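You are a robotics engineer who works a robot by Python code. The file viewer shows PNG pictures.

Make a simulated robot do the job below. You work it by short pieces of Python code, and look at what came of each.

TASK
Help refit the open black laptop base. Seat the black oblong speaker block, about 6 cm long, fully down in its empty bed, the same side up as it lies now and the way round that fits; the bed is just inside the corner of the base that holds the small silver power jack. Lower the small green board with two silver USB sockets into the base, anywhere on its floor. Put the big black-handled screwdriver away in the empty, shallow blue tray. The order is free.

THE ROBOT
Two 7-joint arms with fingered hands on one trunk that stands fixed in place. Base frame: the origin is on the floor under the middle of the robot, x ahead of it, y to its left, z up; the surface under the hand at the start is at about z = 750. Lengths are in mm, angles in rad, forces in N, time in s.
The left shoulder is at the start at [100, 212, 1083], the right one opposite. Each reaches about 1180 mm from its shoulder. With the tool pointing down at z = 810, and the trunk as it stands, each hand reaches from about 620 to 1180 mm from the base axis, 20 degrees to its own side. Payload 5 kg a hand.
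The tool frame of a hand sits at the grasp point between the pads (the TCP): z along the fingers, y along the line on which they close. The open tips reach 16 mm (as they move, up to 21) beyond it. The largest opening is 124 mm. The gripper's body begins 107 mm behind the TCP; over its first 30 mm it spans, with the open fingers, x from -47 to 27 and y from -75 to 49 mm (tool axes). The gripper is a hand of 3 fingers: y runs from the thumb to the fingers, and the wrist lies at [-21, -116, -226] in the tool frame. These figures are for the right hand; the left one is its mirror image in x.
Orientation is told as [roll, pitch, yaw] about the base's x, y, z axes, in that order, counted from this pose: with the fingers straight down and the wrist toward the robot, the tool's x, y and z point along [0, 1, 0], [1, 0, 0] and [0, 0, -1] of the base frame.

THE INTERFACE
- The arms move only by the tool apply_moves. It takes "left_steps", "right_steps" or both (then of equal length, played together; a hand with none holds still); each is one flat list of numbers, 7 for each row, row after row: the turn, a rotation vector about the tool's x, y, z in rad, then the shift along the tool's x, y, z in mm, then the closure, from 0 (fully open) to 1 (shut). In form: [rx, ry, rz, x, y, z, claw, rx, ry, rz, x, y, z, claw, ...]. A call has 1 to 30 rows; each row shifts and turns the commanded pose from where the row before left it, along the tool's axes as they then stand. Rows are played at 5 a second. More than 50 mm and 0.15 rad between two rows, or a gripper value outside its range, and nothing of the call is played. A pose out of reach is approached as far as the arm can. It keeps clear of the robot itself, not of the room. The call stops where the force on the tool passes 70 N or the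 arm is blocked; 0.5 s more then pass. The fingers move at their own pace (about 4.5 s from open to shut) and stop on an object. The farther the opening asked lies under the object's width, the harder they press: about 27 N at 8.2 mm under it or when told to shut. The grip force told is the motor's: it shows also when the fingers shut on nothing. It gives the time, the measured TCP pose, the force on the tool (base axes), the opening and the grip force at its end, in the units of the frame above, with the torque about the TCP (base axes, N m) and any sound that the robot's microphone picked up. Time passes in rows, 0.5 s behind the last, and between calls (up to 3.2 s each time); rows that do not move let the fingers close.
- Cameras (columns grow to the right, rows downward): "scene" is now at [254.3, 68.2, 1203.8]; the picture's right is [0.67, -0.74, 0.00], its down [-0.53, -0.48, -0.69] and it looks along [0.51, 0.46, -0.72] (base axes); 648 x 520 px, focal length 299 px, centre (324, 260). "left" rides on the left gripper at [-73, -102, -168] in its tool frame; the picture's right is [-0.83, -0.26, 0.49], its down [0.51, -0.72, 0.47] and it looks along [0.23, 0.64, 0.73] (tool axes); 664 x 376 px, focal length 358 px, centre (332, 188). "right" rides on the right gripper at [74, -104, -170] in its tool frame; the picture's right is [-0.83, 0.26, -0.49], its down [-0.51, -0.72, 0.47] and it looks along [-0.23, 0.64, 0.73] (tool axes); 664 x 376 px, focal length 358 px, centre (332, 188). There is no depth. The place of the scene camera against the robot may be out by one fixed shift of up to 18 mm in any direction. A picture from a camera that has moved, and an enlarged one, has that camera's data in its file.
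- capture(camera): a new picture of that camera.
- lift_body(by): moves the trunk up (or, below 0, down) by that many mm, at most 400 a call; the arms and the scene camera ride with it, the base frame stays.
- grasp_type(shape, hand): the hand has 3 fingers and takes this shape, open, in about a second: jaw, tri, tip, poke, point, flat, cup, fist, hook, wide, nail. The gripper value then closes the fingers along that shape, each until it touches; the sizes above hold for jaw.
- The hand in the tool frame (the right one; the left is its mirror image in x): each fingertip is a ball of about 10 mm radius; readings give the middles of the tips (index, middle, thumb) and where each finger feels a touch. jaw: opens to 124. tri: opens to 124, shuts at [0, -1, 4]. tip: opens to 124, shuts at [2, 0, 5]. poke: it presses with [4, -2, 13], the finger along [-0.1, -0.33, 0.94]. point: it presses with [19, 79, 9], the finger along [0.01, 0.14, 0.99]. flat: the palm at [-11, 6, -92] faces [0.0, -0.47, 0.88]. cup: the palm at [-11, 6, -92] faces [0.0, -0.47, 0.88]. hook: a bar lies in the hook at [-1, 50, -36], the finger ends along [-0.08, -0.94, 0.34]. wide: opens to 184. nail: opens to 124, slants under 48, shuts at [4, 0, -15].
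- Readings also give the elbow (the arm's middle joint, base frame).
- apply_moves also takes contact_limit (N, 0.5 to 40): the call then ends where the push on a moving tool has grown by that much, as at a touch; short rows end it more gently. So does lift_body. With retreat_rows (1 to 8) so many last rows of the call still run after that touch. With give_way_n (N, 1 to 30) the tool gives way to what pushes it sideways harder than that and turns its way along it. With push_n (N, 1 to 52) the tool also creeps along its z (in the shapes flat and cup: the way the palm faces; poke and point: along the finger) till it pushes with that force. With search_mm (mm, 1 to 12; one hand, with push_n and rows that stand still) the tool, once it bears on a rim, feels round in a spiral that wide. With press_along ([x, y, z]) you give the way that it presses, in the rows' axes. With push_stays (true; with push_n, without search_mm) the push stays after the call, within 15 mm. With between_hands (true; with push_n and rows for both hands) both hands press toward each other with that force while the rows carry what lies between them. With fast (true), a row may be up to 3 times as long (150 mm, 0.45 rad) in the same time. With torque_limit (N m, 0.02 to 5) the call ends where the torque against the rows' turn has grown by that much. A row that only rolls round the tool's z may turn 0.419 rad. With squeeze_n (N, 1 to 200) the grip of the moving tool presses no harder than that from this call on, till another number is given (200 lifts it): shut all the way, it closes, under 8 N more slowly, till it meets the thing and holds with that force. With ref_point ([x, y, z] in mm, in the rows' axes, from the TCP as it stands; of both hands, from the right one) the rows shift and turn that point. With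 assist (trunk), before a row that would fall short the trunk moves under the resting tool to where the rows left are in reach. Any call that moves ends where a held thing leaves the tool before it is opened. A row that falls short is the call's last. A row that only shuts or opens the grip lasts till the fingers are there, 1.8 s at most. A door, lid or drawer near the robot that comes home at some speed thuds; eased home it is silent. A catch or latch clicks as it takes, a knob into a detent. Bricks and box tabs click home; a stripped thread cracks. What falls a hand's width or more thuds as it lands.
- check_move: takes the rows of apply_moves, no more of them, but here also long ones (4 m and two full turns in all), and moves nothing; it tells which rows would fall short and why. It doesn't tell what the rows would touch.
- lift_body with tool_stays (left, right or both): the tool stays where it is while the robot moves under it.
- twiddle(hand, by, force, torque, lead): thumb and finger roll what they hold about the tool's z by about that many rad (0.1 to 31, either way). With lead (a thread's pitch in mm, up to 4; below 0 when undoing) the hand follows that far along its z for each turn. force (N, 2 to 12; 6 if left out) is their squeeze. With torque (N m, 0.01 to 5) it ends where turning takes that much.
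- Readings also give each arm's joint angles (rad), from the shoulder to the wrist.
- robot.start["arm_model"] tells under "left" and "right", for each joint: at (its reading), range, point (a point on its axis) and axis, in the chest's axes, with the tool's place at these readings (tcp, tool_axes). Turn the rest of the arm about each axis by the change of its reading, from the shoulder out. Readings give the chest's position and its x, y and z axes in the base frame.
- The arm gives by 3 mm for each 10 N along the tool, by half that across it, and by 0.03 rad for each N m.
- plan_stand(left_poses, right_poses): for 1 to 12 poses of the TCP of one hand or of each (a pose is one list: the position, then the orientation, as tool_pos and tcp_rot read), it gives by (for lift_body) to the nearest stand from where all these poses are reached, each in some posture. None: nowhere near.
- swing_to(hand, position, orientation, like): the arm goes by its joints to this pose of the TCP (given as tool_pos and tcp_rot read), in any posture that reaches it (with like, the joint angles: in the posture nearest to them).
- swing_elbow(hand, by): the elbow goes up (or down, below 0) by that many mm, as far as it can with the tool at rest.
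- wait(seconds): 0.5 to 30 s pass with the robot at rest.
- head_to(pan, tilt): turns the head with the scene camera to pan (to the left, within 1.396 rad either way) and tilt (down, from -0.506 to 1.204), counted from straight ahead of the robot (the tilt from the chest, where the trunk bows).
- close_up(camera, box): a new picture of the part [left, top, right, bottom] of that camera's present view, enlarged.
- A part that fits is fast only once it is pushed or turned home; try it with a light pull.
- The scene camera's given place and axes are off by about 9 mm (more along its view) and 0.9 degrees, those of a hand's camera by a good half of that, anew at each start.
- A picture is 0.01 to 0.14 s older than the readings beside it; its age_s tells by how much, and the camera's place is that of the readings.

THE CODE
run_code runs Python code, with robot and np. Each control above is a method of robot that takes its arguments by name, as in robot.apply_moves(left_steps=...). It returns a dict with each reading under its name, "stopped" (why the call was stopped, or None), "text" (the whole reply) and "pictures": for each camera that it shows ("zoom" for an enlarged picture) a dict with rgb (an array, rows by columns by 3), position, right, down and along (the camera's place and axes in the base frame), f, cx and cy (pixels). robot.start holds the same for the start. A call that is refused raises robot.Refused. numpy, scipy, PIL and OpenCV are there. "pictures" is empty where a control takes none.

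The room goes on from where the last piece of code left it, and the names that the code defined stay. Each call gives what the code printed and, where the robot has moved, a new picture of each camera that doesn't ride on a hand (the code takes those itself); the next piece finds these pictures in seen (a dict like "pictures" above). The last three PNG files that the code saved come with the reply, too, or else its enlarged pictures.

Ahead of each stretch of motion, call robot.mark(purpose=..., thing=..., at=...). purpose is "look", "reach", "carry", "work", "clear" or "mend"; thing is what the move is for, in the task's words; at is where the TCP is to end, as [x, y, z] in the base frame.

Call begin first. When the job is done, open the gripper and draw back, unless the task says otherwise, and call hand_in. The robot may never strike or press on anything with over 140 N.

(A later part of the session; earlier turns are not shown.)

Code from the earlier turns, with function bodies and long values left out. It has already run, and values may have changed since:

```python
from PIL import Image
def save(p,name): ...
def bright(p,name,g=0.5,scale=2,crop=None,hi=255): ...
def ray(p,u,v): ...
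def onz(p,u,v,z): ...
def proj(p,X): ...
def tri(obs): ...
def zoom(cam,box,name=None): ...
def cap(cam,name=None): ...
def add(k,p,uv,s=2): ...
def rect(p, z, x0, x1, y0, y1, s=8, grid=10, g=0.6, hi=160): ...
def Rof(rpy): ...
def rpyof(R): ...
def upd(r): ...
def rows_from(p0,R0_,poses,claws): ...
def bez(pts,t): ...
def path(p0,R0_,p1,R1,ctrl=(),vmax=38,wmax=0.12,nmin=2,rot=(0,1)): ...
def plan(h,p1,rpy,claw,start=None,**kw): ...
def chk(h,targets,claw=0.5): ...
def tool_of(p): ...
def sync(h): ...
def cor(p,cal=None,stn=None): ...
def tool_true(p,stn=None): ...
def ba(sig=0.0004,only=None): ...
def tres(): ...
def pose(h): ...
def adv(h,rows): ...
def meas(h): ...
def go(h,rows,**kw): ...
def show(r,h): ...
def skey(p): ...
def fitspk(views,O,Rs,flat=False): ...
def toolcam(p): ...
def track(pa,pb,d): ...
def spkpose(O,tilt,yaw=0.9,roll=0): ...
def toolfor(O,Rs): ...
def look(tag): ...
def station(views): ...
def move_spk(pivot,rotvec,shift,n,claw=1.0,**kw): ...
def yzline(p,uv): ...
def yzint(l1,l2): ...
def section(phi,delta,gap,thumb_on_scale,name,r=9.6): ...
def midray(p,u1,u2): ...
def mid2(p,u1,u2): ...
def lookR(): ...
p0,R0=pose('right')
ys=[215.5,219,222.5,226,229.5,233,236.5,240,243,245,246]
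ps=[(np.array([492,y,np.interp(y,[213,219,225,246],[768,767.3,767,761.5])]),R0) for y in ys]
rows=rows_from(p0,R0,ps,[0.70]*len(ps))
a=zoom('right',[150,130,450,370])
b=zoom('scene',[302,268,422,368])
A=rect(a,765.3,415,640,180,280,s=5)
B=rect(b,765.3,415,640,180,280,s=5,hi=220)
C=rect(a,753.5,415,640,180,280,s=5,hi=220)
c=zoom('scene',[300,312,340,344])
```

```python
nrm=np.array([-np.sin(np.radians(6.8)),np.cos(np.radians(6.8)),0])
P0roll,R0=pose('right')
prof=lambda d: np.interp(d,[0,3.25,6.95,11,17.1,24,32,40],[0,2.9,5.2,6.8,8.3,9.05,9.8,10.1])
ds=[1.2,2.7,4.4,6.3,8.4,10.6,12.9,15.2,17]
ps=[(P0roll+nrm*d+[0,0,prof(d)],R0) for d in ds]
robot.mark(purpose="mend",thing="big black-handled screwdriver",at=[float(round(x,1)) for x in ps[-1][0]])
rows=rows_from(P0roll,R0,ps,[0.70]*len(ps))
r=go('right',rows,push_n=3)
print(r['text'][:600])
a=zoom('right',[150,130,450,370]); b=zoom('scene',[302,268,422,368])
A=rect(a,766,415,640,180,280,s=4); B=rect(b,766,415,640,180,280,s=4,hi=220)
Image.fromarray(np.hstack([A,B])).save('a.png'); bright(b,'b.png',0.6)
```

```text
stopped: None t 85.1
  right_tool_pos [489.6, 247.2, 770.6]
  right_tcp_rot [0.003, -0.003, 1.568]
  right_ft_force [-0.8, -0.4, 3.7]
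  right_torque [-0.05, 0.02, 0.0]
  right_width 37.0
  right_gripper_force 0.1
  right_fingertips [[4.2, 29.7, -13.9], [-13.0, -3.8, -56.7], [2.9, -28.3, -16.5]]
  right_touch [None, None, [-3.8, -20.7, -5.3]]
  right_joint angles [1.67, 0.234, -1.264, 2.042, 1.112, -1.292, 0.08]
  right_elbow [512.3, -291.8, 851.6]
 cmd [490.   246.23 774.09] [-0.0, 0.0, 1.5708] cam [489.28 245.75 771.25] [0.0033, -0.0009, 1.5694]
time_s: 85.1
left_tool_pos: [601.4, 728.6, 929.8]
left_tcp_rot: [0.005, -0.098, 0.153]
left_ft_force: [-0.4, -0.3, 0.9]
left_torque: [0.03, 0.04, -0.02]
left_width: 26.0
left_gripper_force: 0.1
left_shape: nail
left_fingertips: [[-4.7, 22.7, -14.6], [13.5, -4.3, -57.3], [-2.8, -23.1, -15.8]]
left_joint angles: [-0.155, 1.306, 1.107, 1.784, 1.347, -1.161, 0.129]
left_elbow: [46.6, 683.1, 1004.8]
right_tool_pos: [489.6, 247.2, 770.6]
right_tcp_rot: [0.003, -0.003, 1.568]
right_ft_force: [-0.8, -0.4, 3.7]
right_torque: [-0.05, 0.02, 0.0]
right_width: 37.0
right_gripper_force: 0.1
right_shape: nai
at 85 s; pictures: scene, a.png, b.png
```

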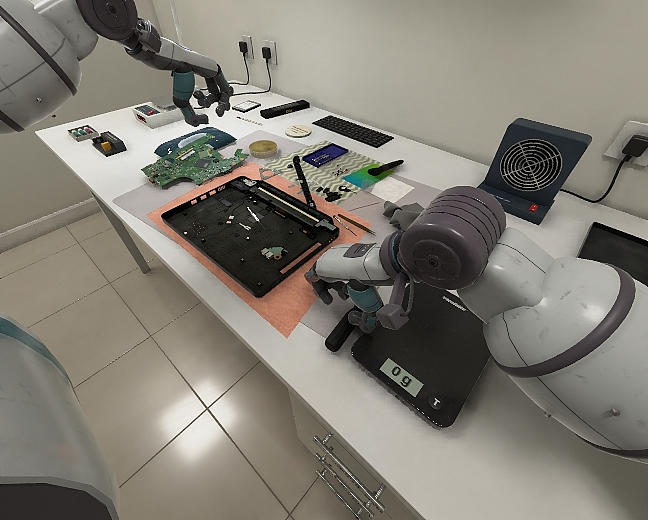

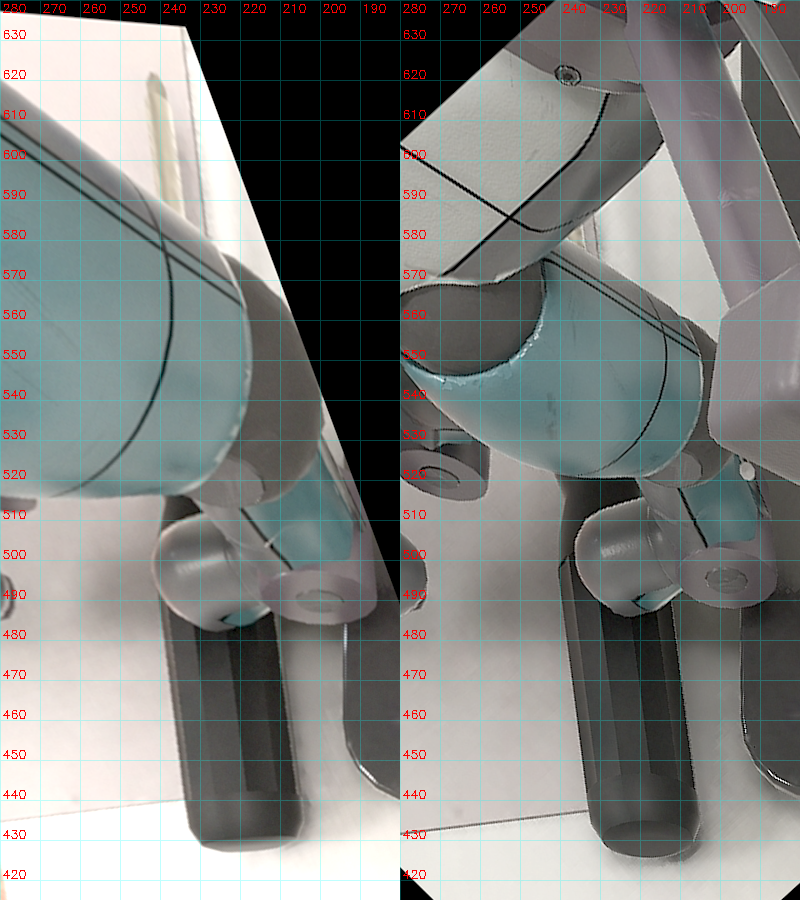

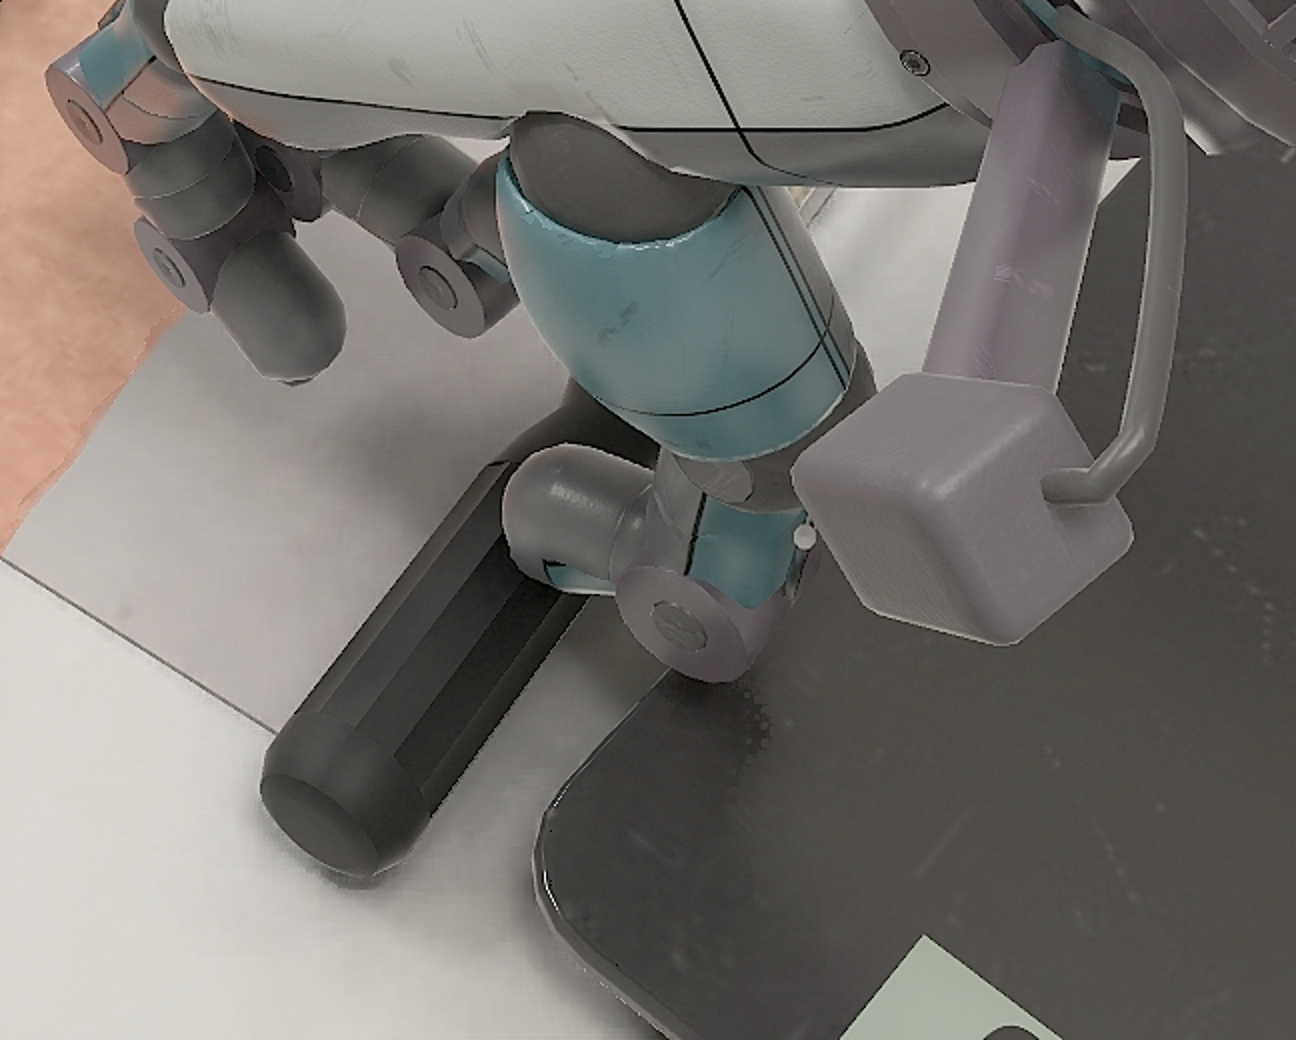

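```python
p0,R0=pose('right')
ds=[2,5,8.5,12,15.5,19,22.5,26,29,31]
ps=[(p0+nrm*d+[0,0,np.interp(d,[0,16,31],[0,0.8,0])],R0) for d in ds]
robot.mark(purpose="mend",thing="big black-handled screwdriver",at=[float(round(x,1)) for x in ps[-1][0]])
rows=rows_from(p0,R0,ps,[0.70]*len(ps))
r=go('right',rows,push_n=3)
a=zoom('right',[150,130,450,370]); b=zoom('scene',[292,258,412,358])
A=rect(a,766,415,640,180,290,s=4); B=rect(b,766,415,640,180,290,s=4,hi=220)
Image.fromarray(np.hstack([A,B])).save('a.png'); bright(b,'b.png',0.6)
```

```text
stopped: None t 87.6
  right_tool_pos [485.8, 277.3, 772.2]
  right_tcp_rot [0.005, -0.003, 1.568]
  right_ft_force [0.2, -0.6, -0.1]
  right_torque [-0.04, 0.02, 0.03]
  right_width 37.1
  right_gripper_force 0.1
  right_fingertips [[4.2, 29.7, -13.9], [-13.0, -3.8, -56.7], [2.7, -30.7, -17.1]]
  right_joint angles [1.676, 0.168, -1.276, 1.995, 1.089, -1.293, 0.099]
  right_elbow [517.0, -257.1, 851.1]
 cmd [485.77 277.26 770.92] [-0.0, 0.0, 1.5708] cam [487.67 276.75 772.16] [0.005, -0.0022, 1.5677]
at 88 s; pictures: scene, a.png, b.png
```

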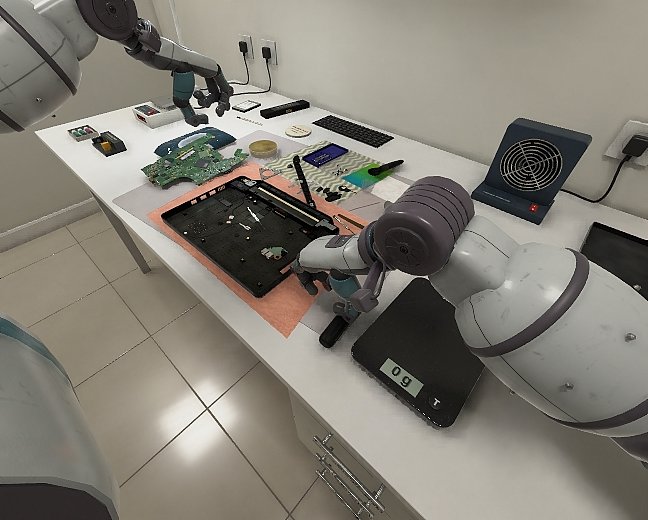

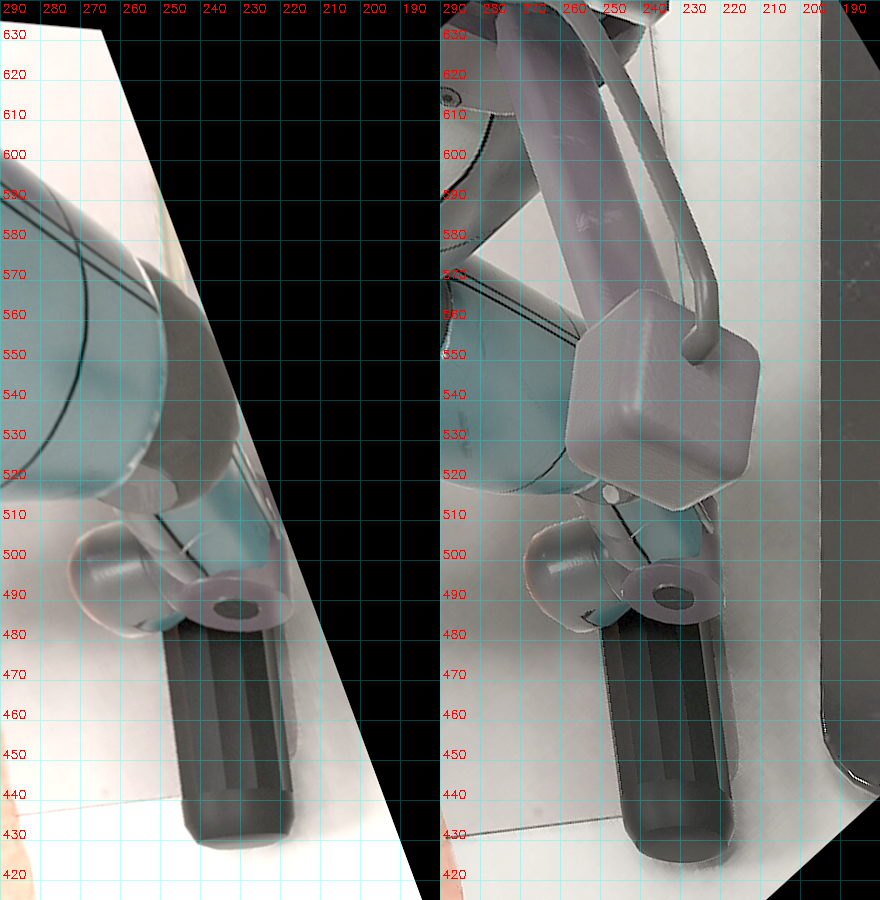

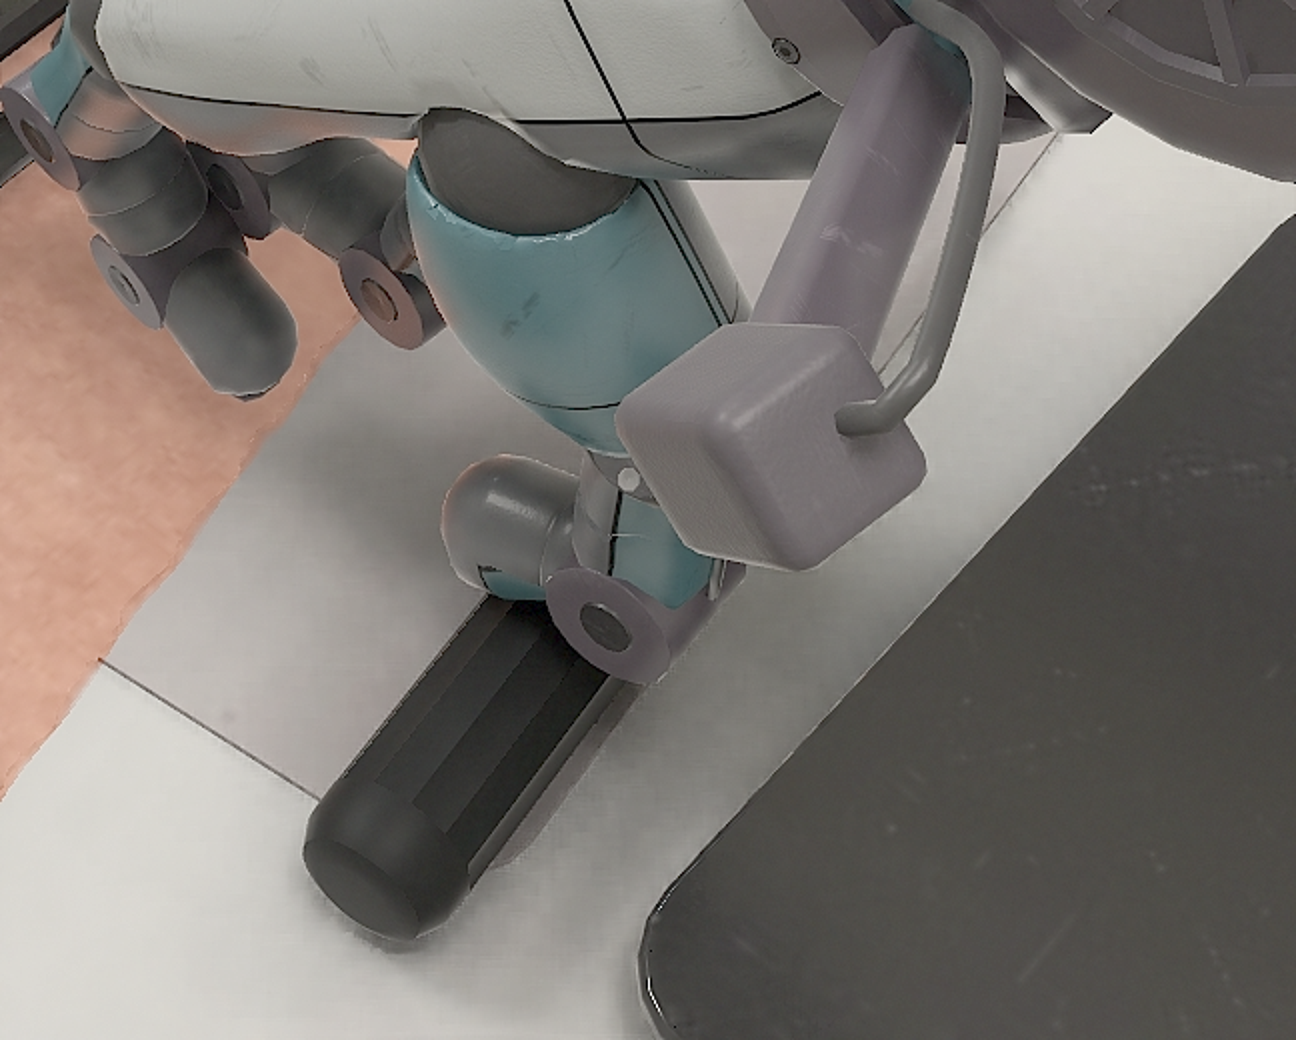

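```python
p0,R0=pose('right')
robot.mark(purpose="reach",thing="big black-handled screwdriver",at=[478.4,238,770])
rows=plan('right',[478.4,238,798],[0,0,1.689],0.60,ctrl=[p0+[0,0,22]],vmax=14,wmax=0.05,rot=(0.2,1))
print(len(rows)//7)
r=go('right',rows)
r=upd(robot.grasp_type(shape='jaw',hand='right')); show(r,'right')
a=zoom('right',[150,130,450,370]); b=zoom('scene',[292,258,412,358])
A=rect(a,766,415,640,180,290,s=5); B=rect(b,766,415,640,180,290,s=5,hi=220)
Image.fromarray(np.hstack([A,B])).save('a.png'); bright(b,'b.png',0.6)
```

```text
5
stopped: None t 88.9
  right_tool_pos [477.5, 238.6, 797.2]
  right_tcp_rot [0.0, -0.008, 1.689]
  right_ft_force [-0.3, -0.3, -0.4]
  right_torque [0.0, 0.0, -0.01]
  right_width 49.3
  right_gripper_force 0.2
  right_fingertips [[3.1, 35.2, -12.5], [-13.0, -3.8, -56.7], [2.9, -36.0, -14.6]]
  right_joint angles [1.696, 0.234, -1.232, 2.059, 1.218, -1.314, -0.023]
  right_elbow [520.9, -290.3, 864.3]
 cmd [478.4 238.  798. ] [0.0, 0.0, 1.689] cam [478.92 236.94 797.81] [-0.0019, -0.0055, 1.6878]
stopped: None t 89.8
  right_tool_pos [477.7, 238.6, 796.8]
  right_tcp_rot [0.002, -0.006, 1.689]
  right_ft_force [-0.1, -0.2, 0.5]
  right_torque [-0.02, 0.02, 0.0]
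  right_width 115.8
  right_gripper_force 0.0
  right_fingertips [[8.0, 70.5, 4.5], [-14.2, 67.6, 5.0], [0.6, -70.6, 3.2]]
  right_joint angles [1.696, 0.234, -1.232, 2.058, 1.22, -1.314, -0.023]
  right_elbow [521.0, -288.3, 863.8]
at 90 s; pictures: scene, a.png, b.png
```

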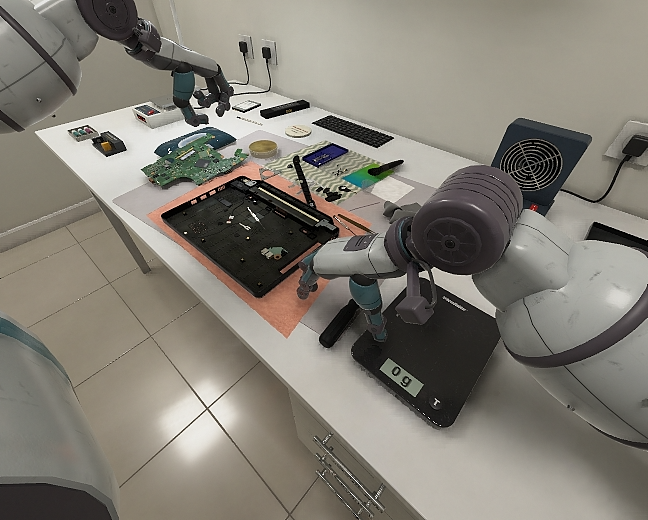

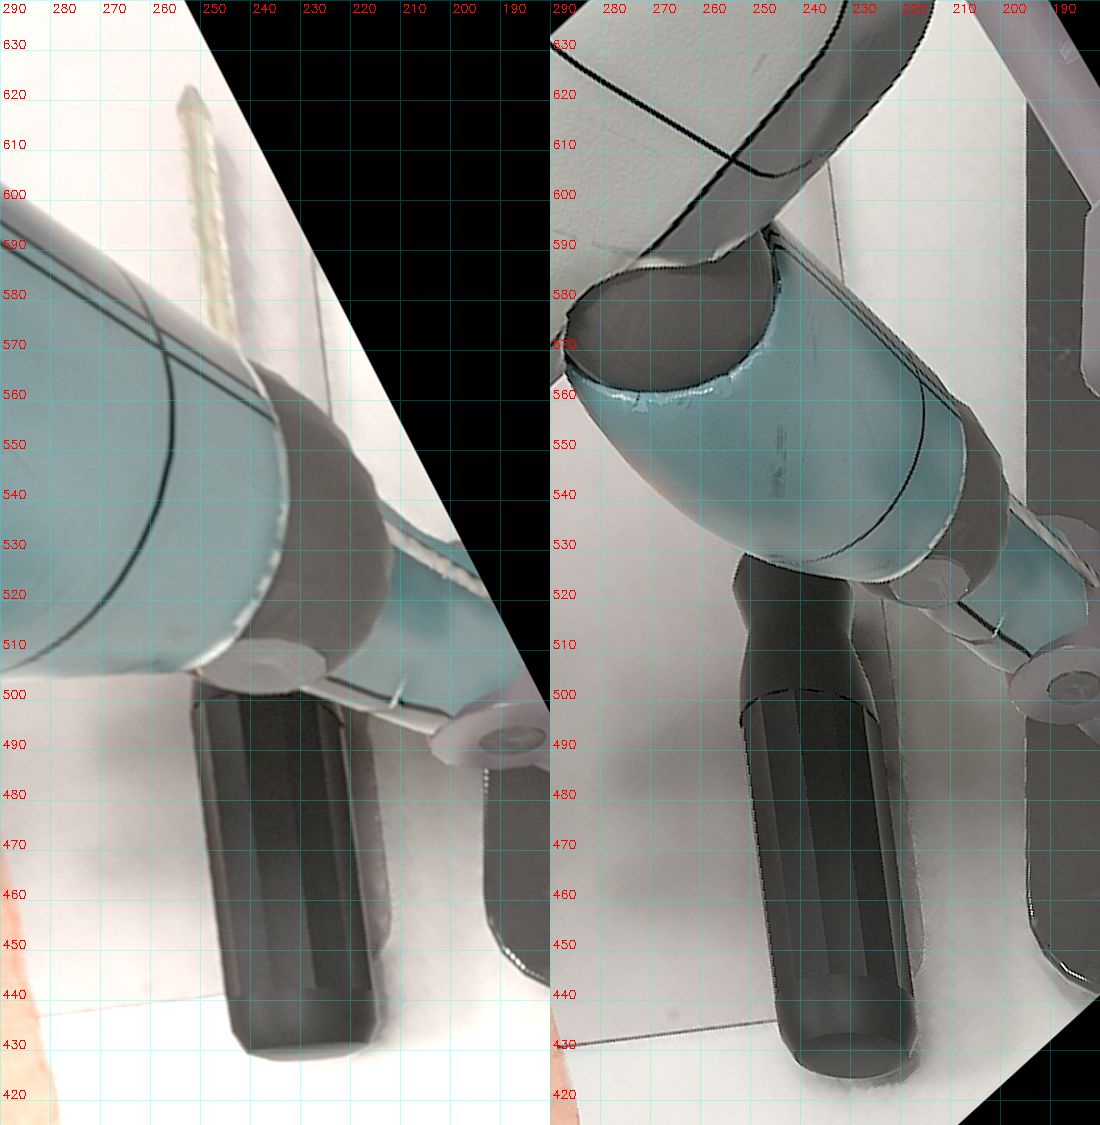

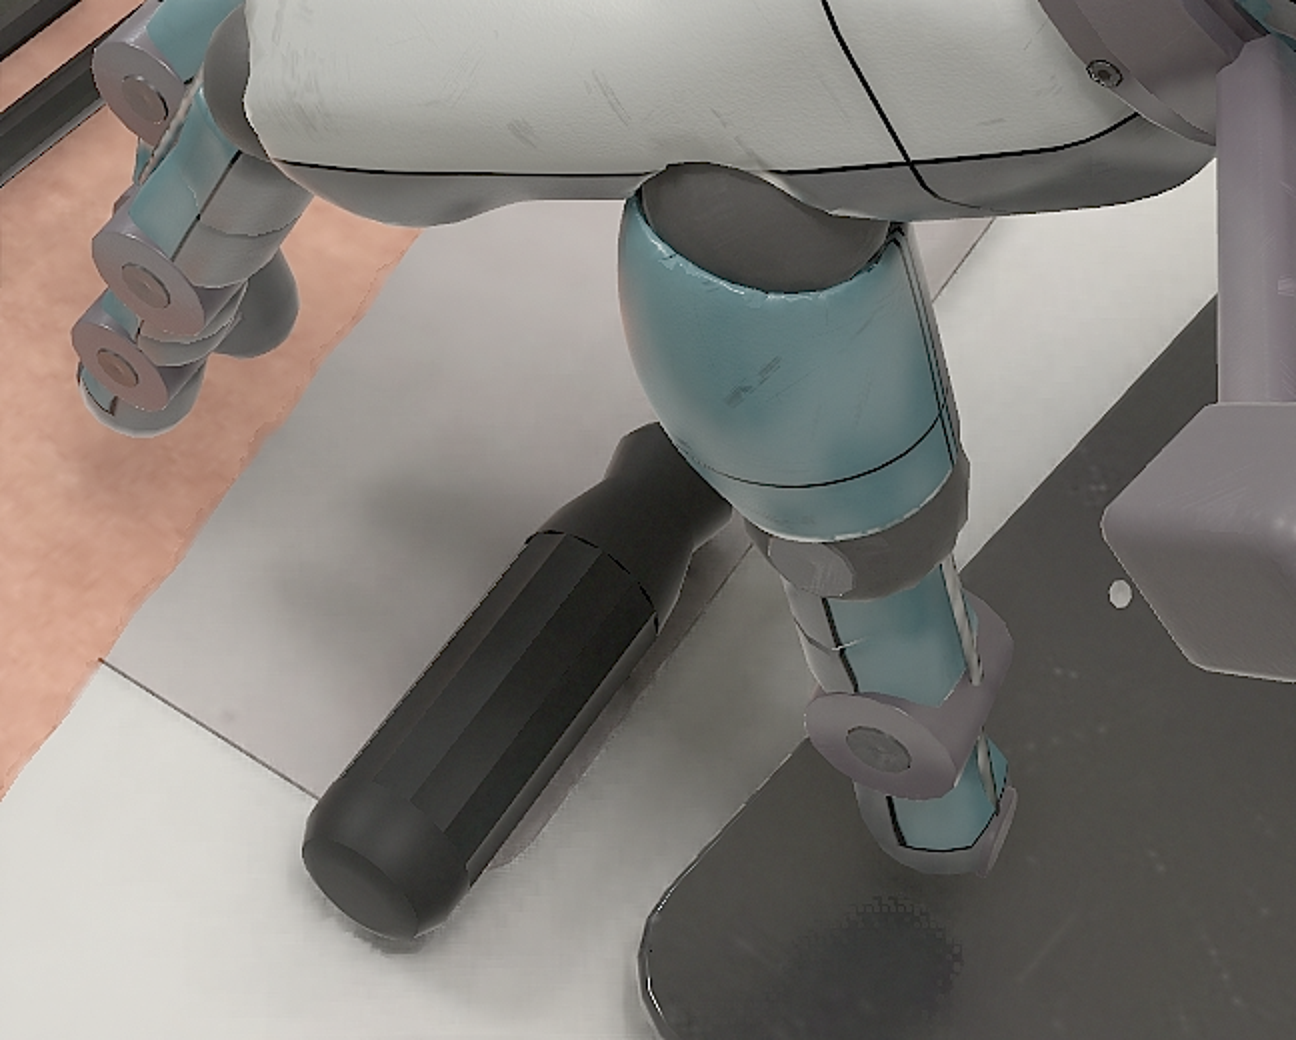

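```python
p0,R0=pose('right')
n=15
ps=[(p0+np.array([0,0,-7*((i+1)/n)**2]),R0) for i in range(n)]
r=go('right',rows_from(p0,R0,ps,[0.735]*n))
a=zoom('right',[190,130,450,330]); b=zoom('scene',[302,268,412,358])
bright(a,'a.png',0.6,hi=220); bright(b,'b.png',0.6)
```

```text
stopped: None t 95.2
  right_tool_pos [476.4, 238.0, 789.4]
  right_tcp_rot [0.002, -0.006, 1.689]
  right_ft_force [0.8, -0.2, -0.5]
  right_torque [0.0, 0.03, -0.01]
  right_width 32.5
  right_gripper_force 0.2
  right_fingertips [[9.3, 25.3, 5.2], [-16.2, 26.6, 5.1], [-0.4, -27.4, 4.3]]
  right_joint angles [1.688, 0.236, -1.239, 2.056, 1.211, -1.307, -0.028]
  right_elbow [515.6, -289.2, 857.8]
 cmd [478.4 238.  791. ] [0.0, 0.0, 1.689] cam [477.56 237.69 790.51] [0.0013, -0.0049, 1.6882]
at 95 s; pictures: scene, a.png, b.png
```

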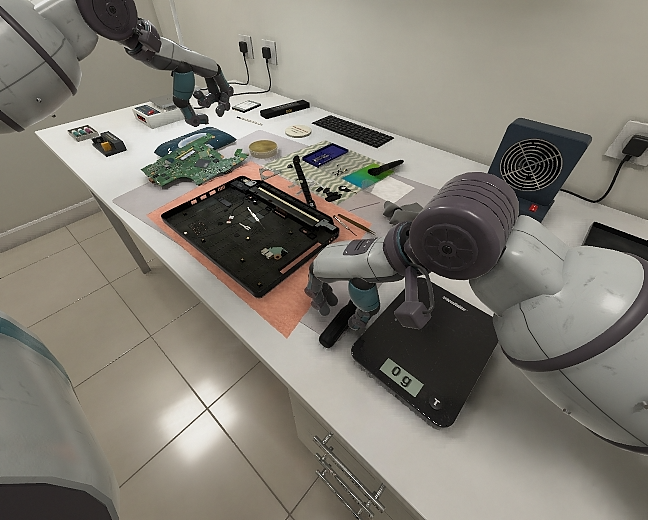

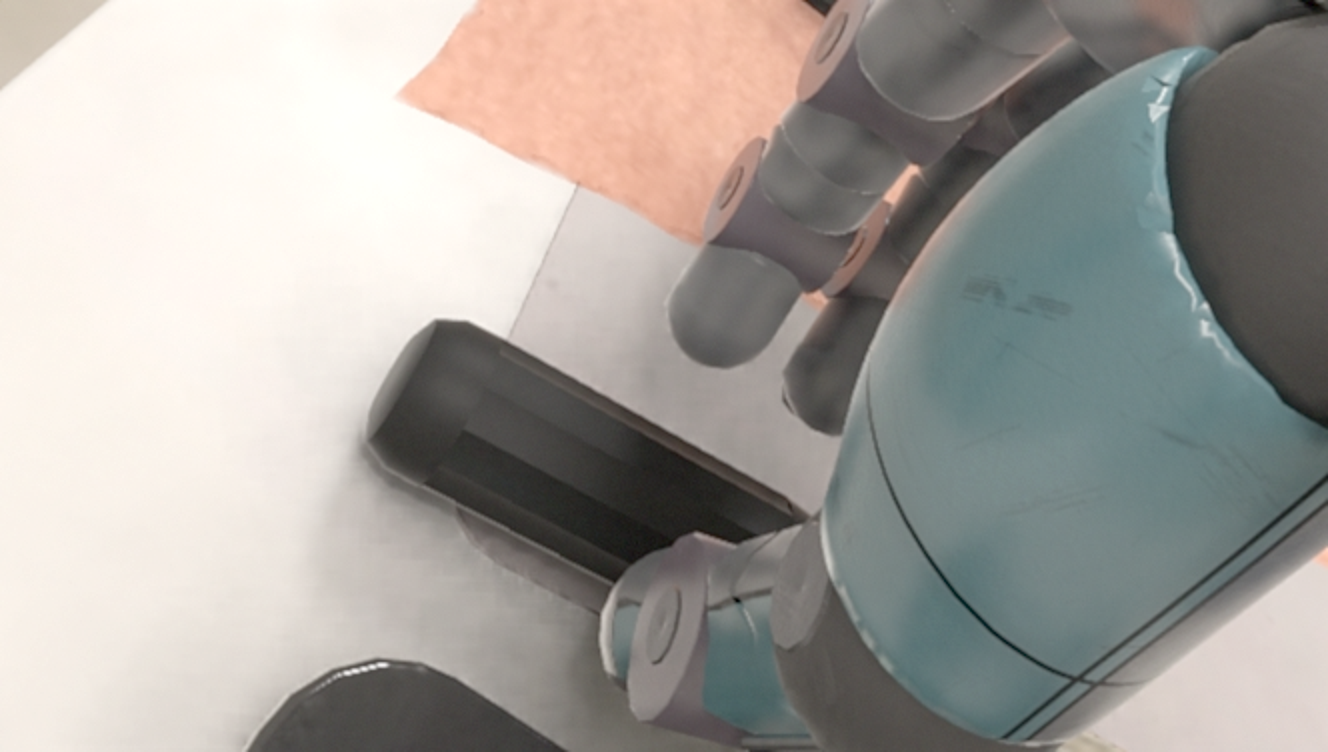

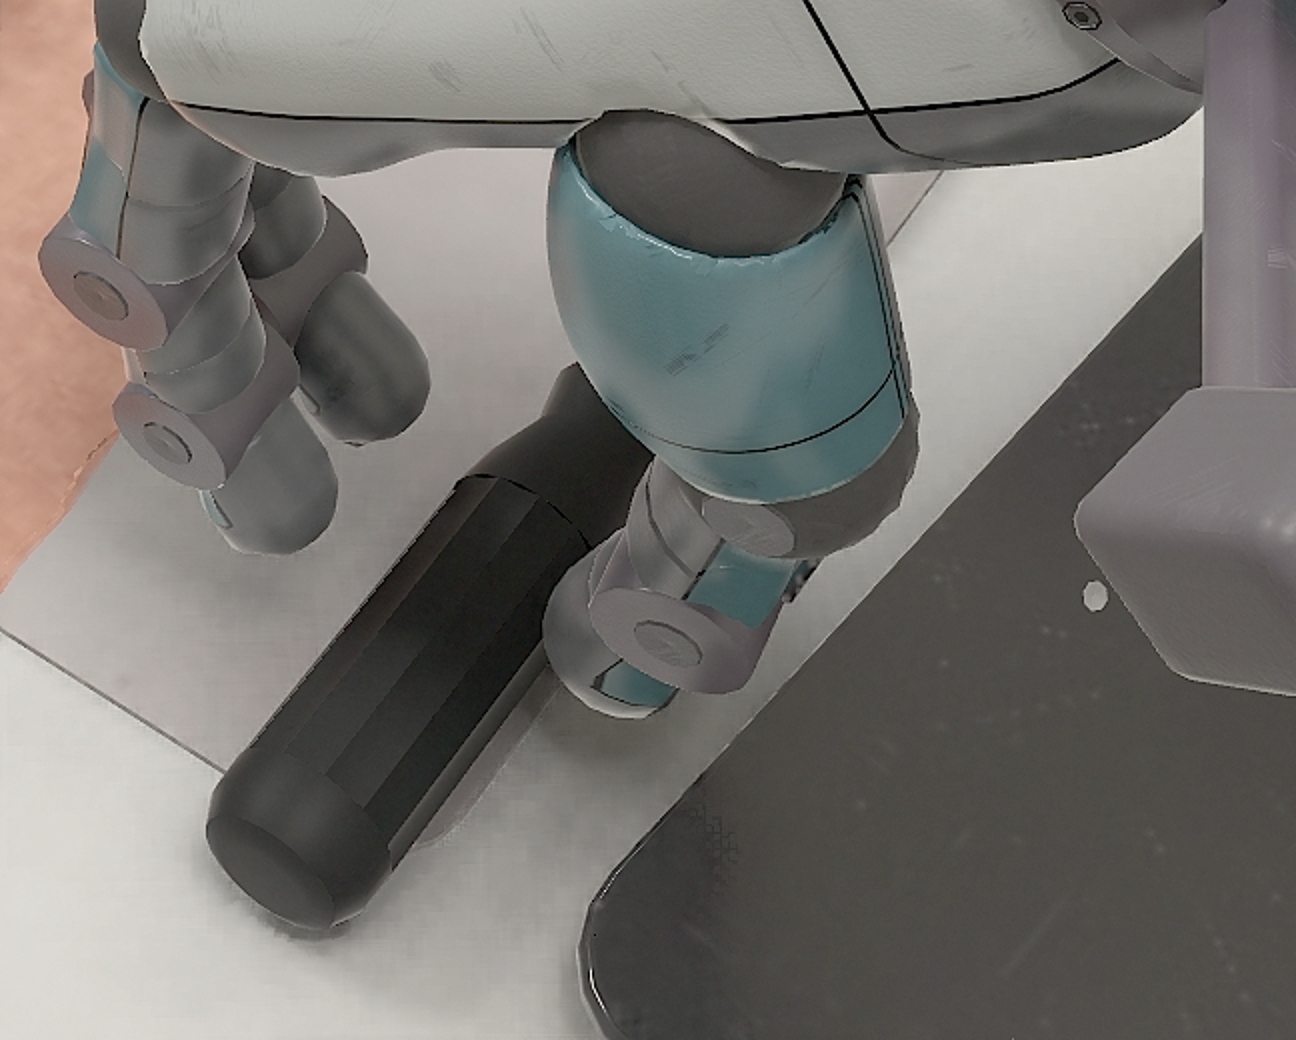

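```python
rows=plan('right',[479.8,238.1,769.6],[0,0,1.689],0.735,vmax=4.5)
print(len(rows)//7)
r=go('right',rows,contact_limit=3.5)
a=zoom('right',[190,130,450,330]); b=zoom('scene',[302,278,412,368])
bright(a,'a.png',0.6,hi=220); bright(b,'b.png',0.6)
```

```text
7
stopped: None t 97.2
  right_tool_pos [479.7, 238.9, 768.7]
  right_tcp_rot [0.002, -0.006, 1.689]
  right_ft_force [0.8, 0.0, -1.1]
  right_torque [-0.01, -0.01, -0.05]
  right_width 32.5
  right_gripper_force 0.1
  right_fingertips [[9.3, 25.3, 5.2], [-16.2, 26.6, 5.1], [-0.4, -27.4, 4.3]]
  right_joint angles [1.662, 0.244, -1.257, 2.042, 1.187, -1.286, -0.051]
  right_elbow [509.6, -294.2, 848.4]
 cmd [479.8 238.1 769.6] [0.0, 0.0, 1.689] cam [480.23 238.04 768.96] [0.0026, -0.0043, 1.6875]
at 97 s; pictures: scene, a.png, b.png
```

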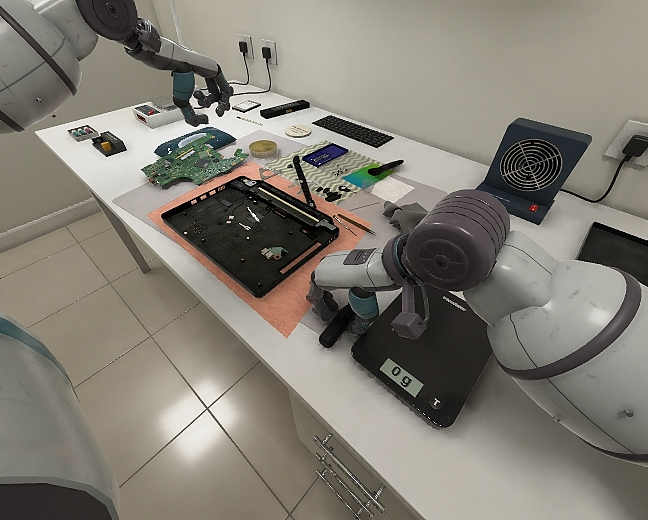

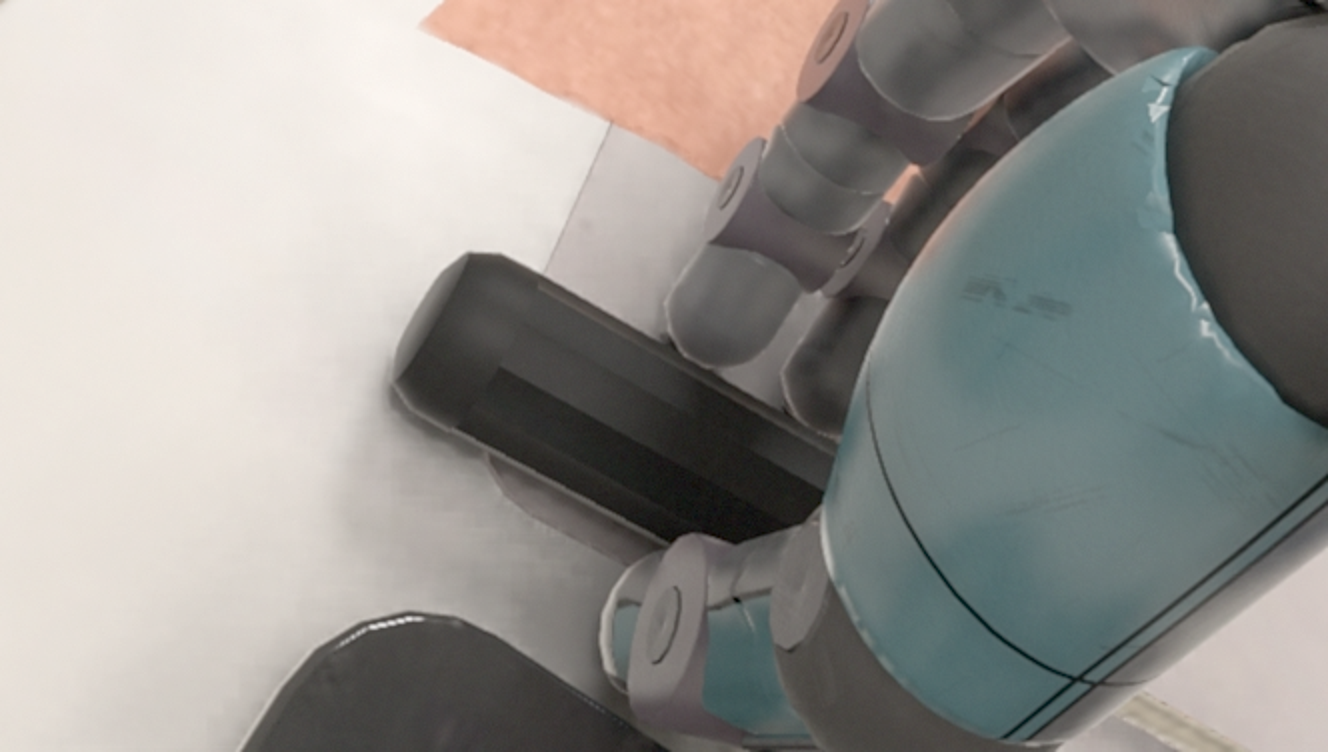

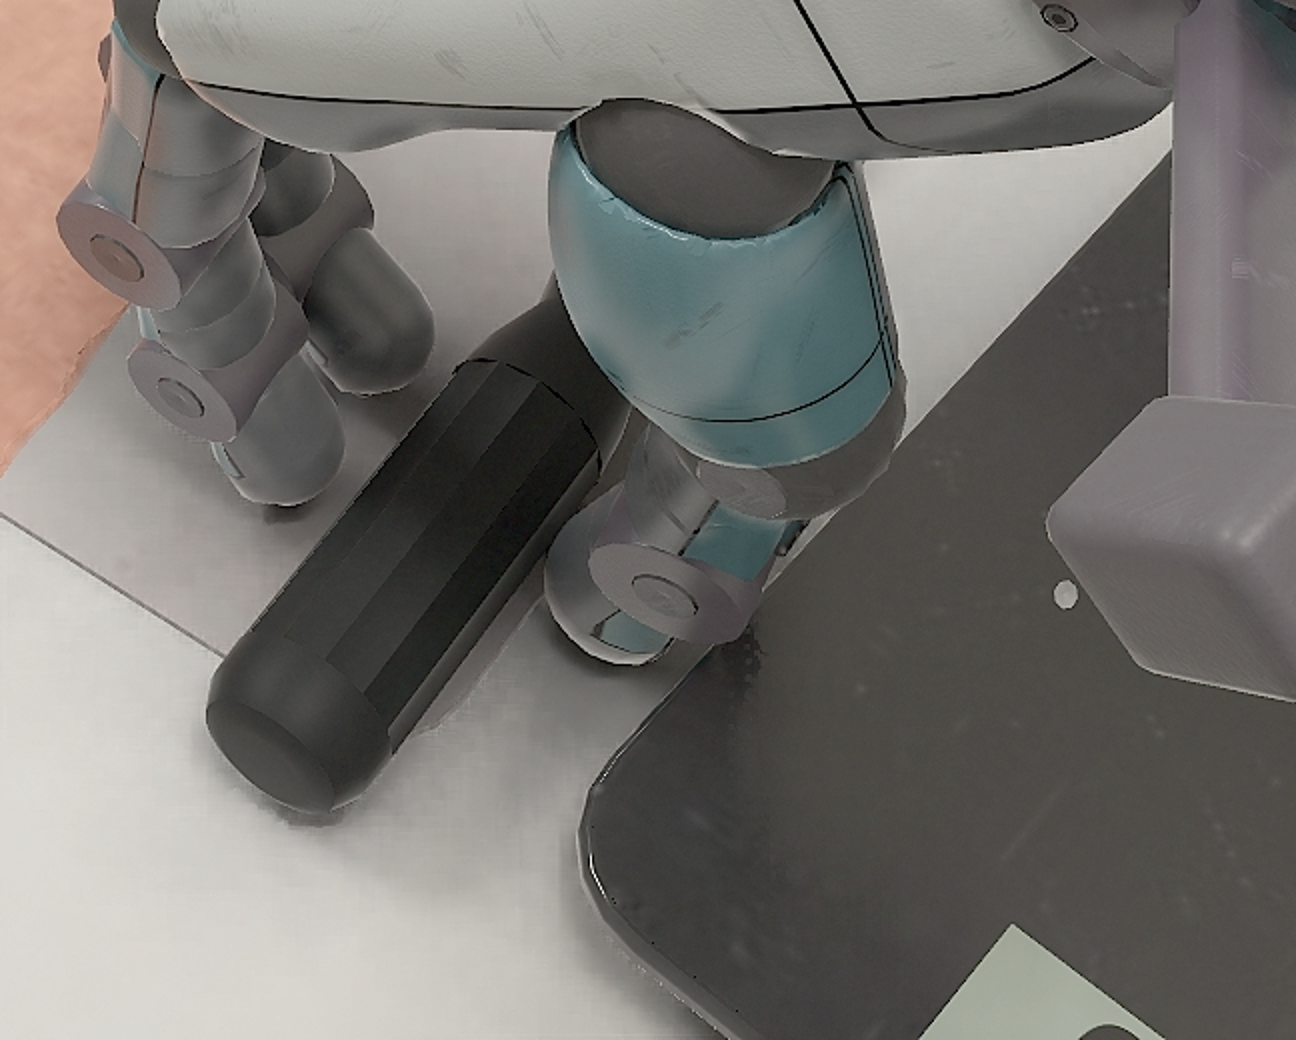

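```python
rows=[0,0,0,0,-0.6,0.4,1.0, 0,0,0,0,-0.6,0,1.0, 0,0,0,0,0,0,1.0, 0,0,0,0,0,0,1.0]
r=go('right',rows,squeeze_n=18)
a=zoom('right',[190,130,450,330]); b=zoom('scene',[302,278,412,368])
bright(a,'a.png',0.6,hi=220); bright(b,'b.png',0.6); G1=(a,b)
```

```text
stopped: None t 98.8
  right_tool_pos [480.4, 237.6, 768.6]
  right_tcp_rot [0.002, -0.006, 1.689]
  right_ft_force [-0.1, 0.0, -0.9]
  right_mean force [-0.01, 0.31, 0.03]
  right_torque [-0.02, 0.01, 0.03]
  right_width 22.9
  right_gripper_force 17.4
  right_fingertips [[7.9, 21.6, 4.4], [-15.6, 20.5, 4.0], [0.1, -20.0, 3.4]]
  right_touch [[8.1, 14.8, 3.9], [-15.8, 13.2, 4.1], [-0.5, -11.4, 2.9]]
  right_joint angles [1.662, 0.246, -1.257, 2.046, 1.187, -1.286, -0.051]
  right_elbow [508.9, -293.1, 849.7]
 cmd [479.94 236.91 769.2 ] [0.0, 0.0, 1.689] cam [479.68 236.29 769.01] [0.0023, -0.0047, 1.6874]
at 99 s; pictures: scene, a.png, b.png
```

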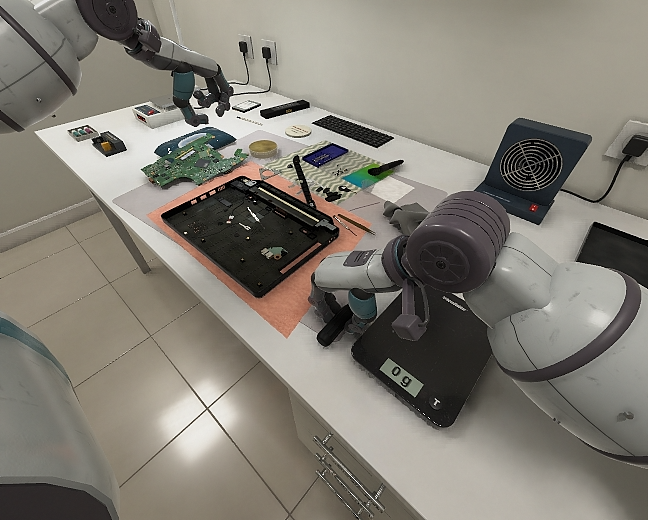

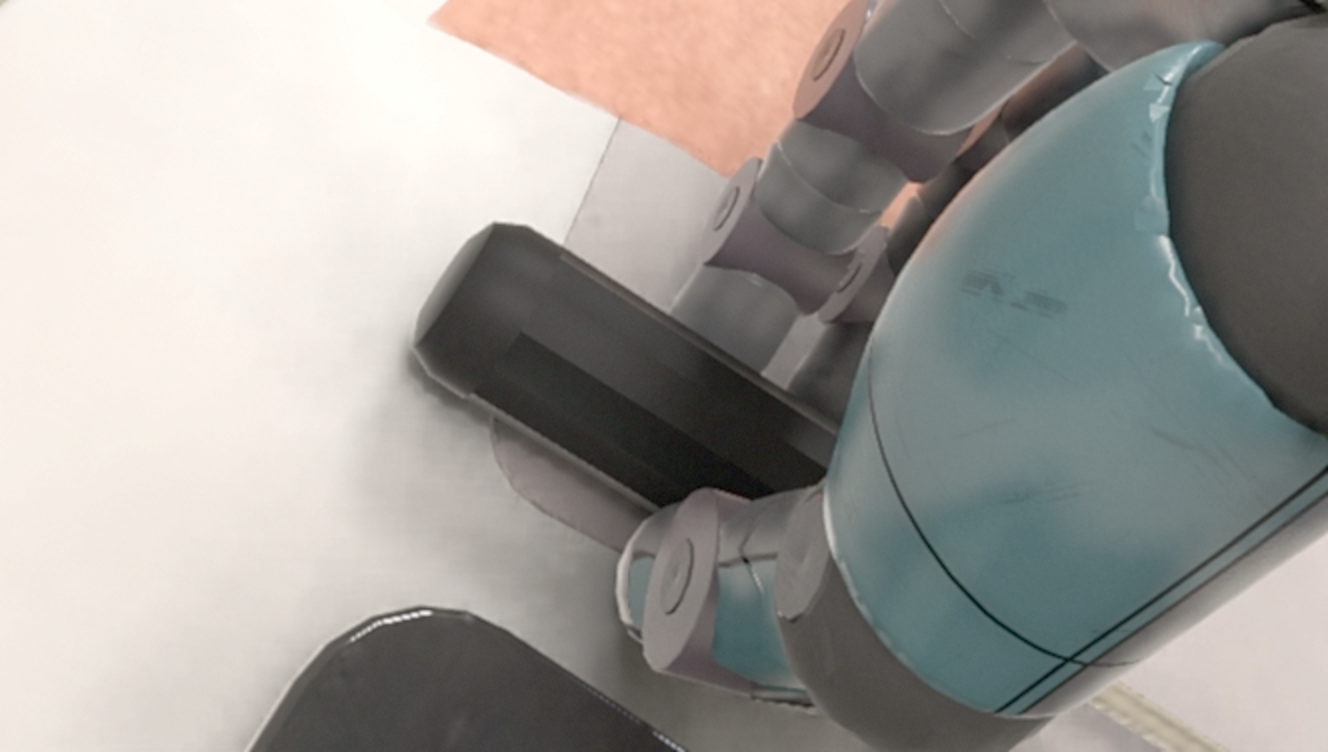

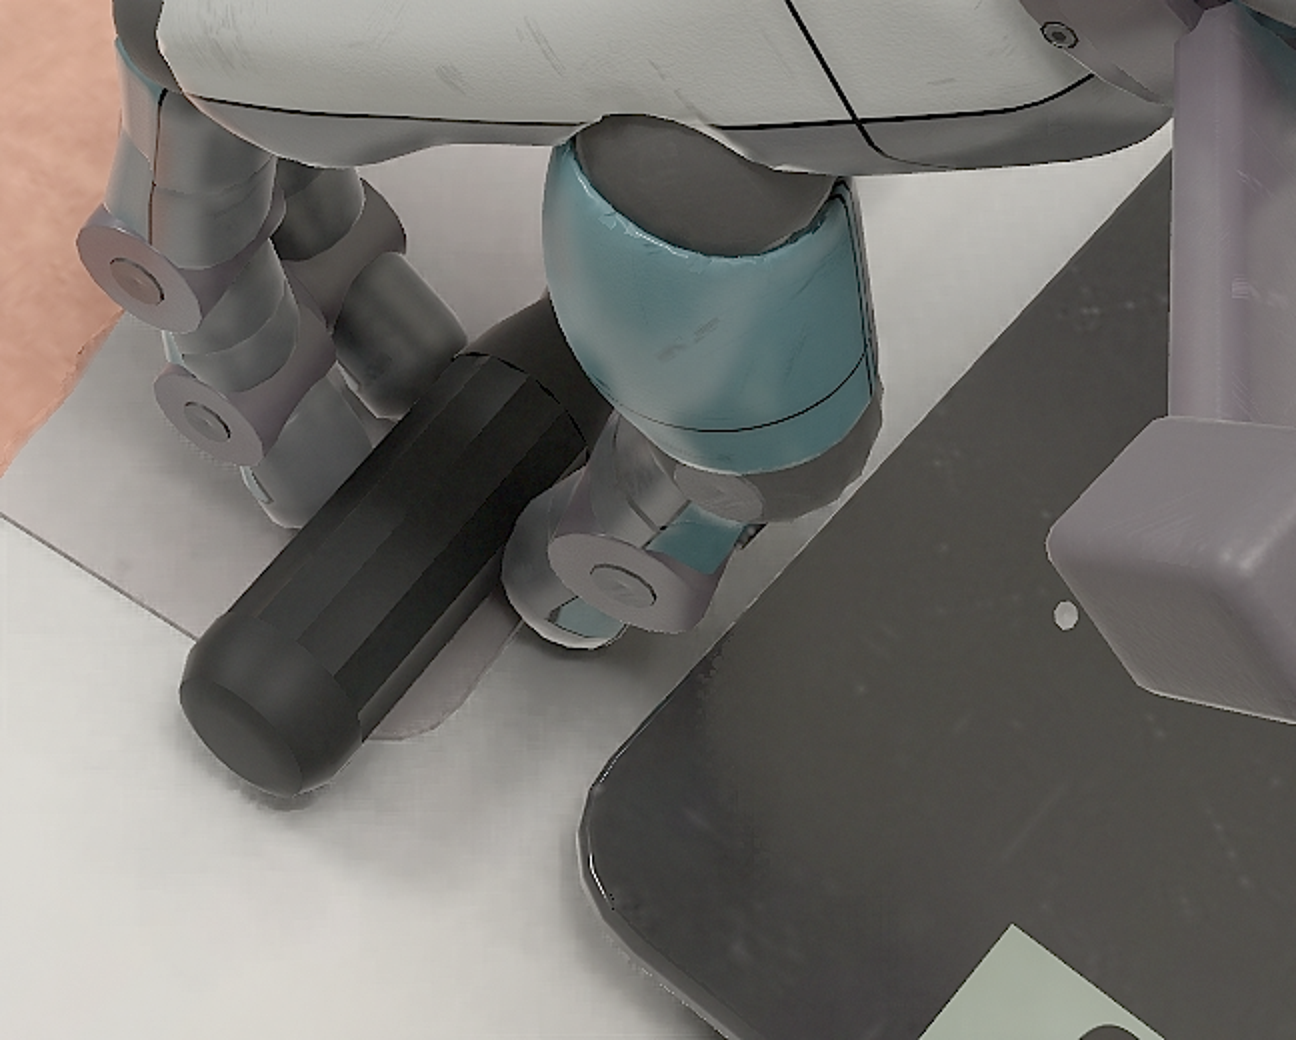

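```python
robot.mark(purpose="carry",thing="big black-handled screwdriver",at=[793,162,771])
p0,R0=pose('right')
rows=plan('right',[486,237,803],[0,0,1.689],1.0,ctrl=[p0+[0,0,25]],vmax=7)
print(len(rows)//7)
r=go('right',rows)
a=zoom('right',[190,130,450,330]); b=zoom('scene',[302,268,412,358]); c=cap('right')
bright(a,'a.png',0.6,hi=220); bright(b,'b.png',0.6); bright(c,'c.png',0.6); G2=(a,b,c)
```

```text
7
stopped: None t 100.4
  right_tool_pos [485.7, 236.8, 802.7]
  right_tcp_rot [0.002, -0.006, 1.689]
  right_ft_force [0.0, -0.7, -1.4]
  right_torque [0.01, -0.04, 0.01]
  right_width 22.8
  right_gripper_force 17.5
  right_fingertips [[7.9, 21.6, 4.4], [-15.6, 20.5, 4.0], [0.1, -20.0, 3.4]]
  right_touch [[7.7, 13.8, 3.5], [-16.4, 12.0, 4.0], [0.5, -12.0, 2.5]]
  right_joint angles [1.703, 0.232, -1.218, 2.046, 1.236, -1.323, -0.035]
  right_elbow [520.8, -288.9, 866.4]
 cmd [486. 237. 803.] [0.0, 0.0, 1.689] cam [485.62 236.23 804.91] [0.0029, -0.0051, 1.6887]
at 100 s; pictures: scene, a.png, b.png, c.png
```

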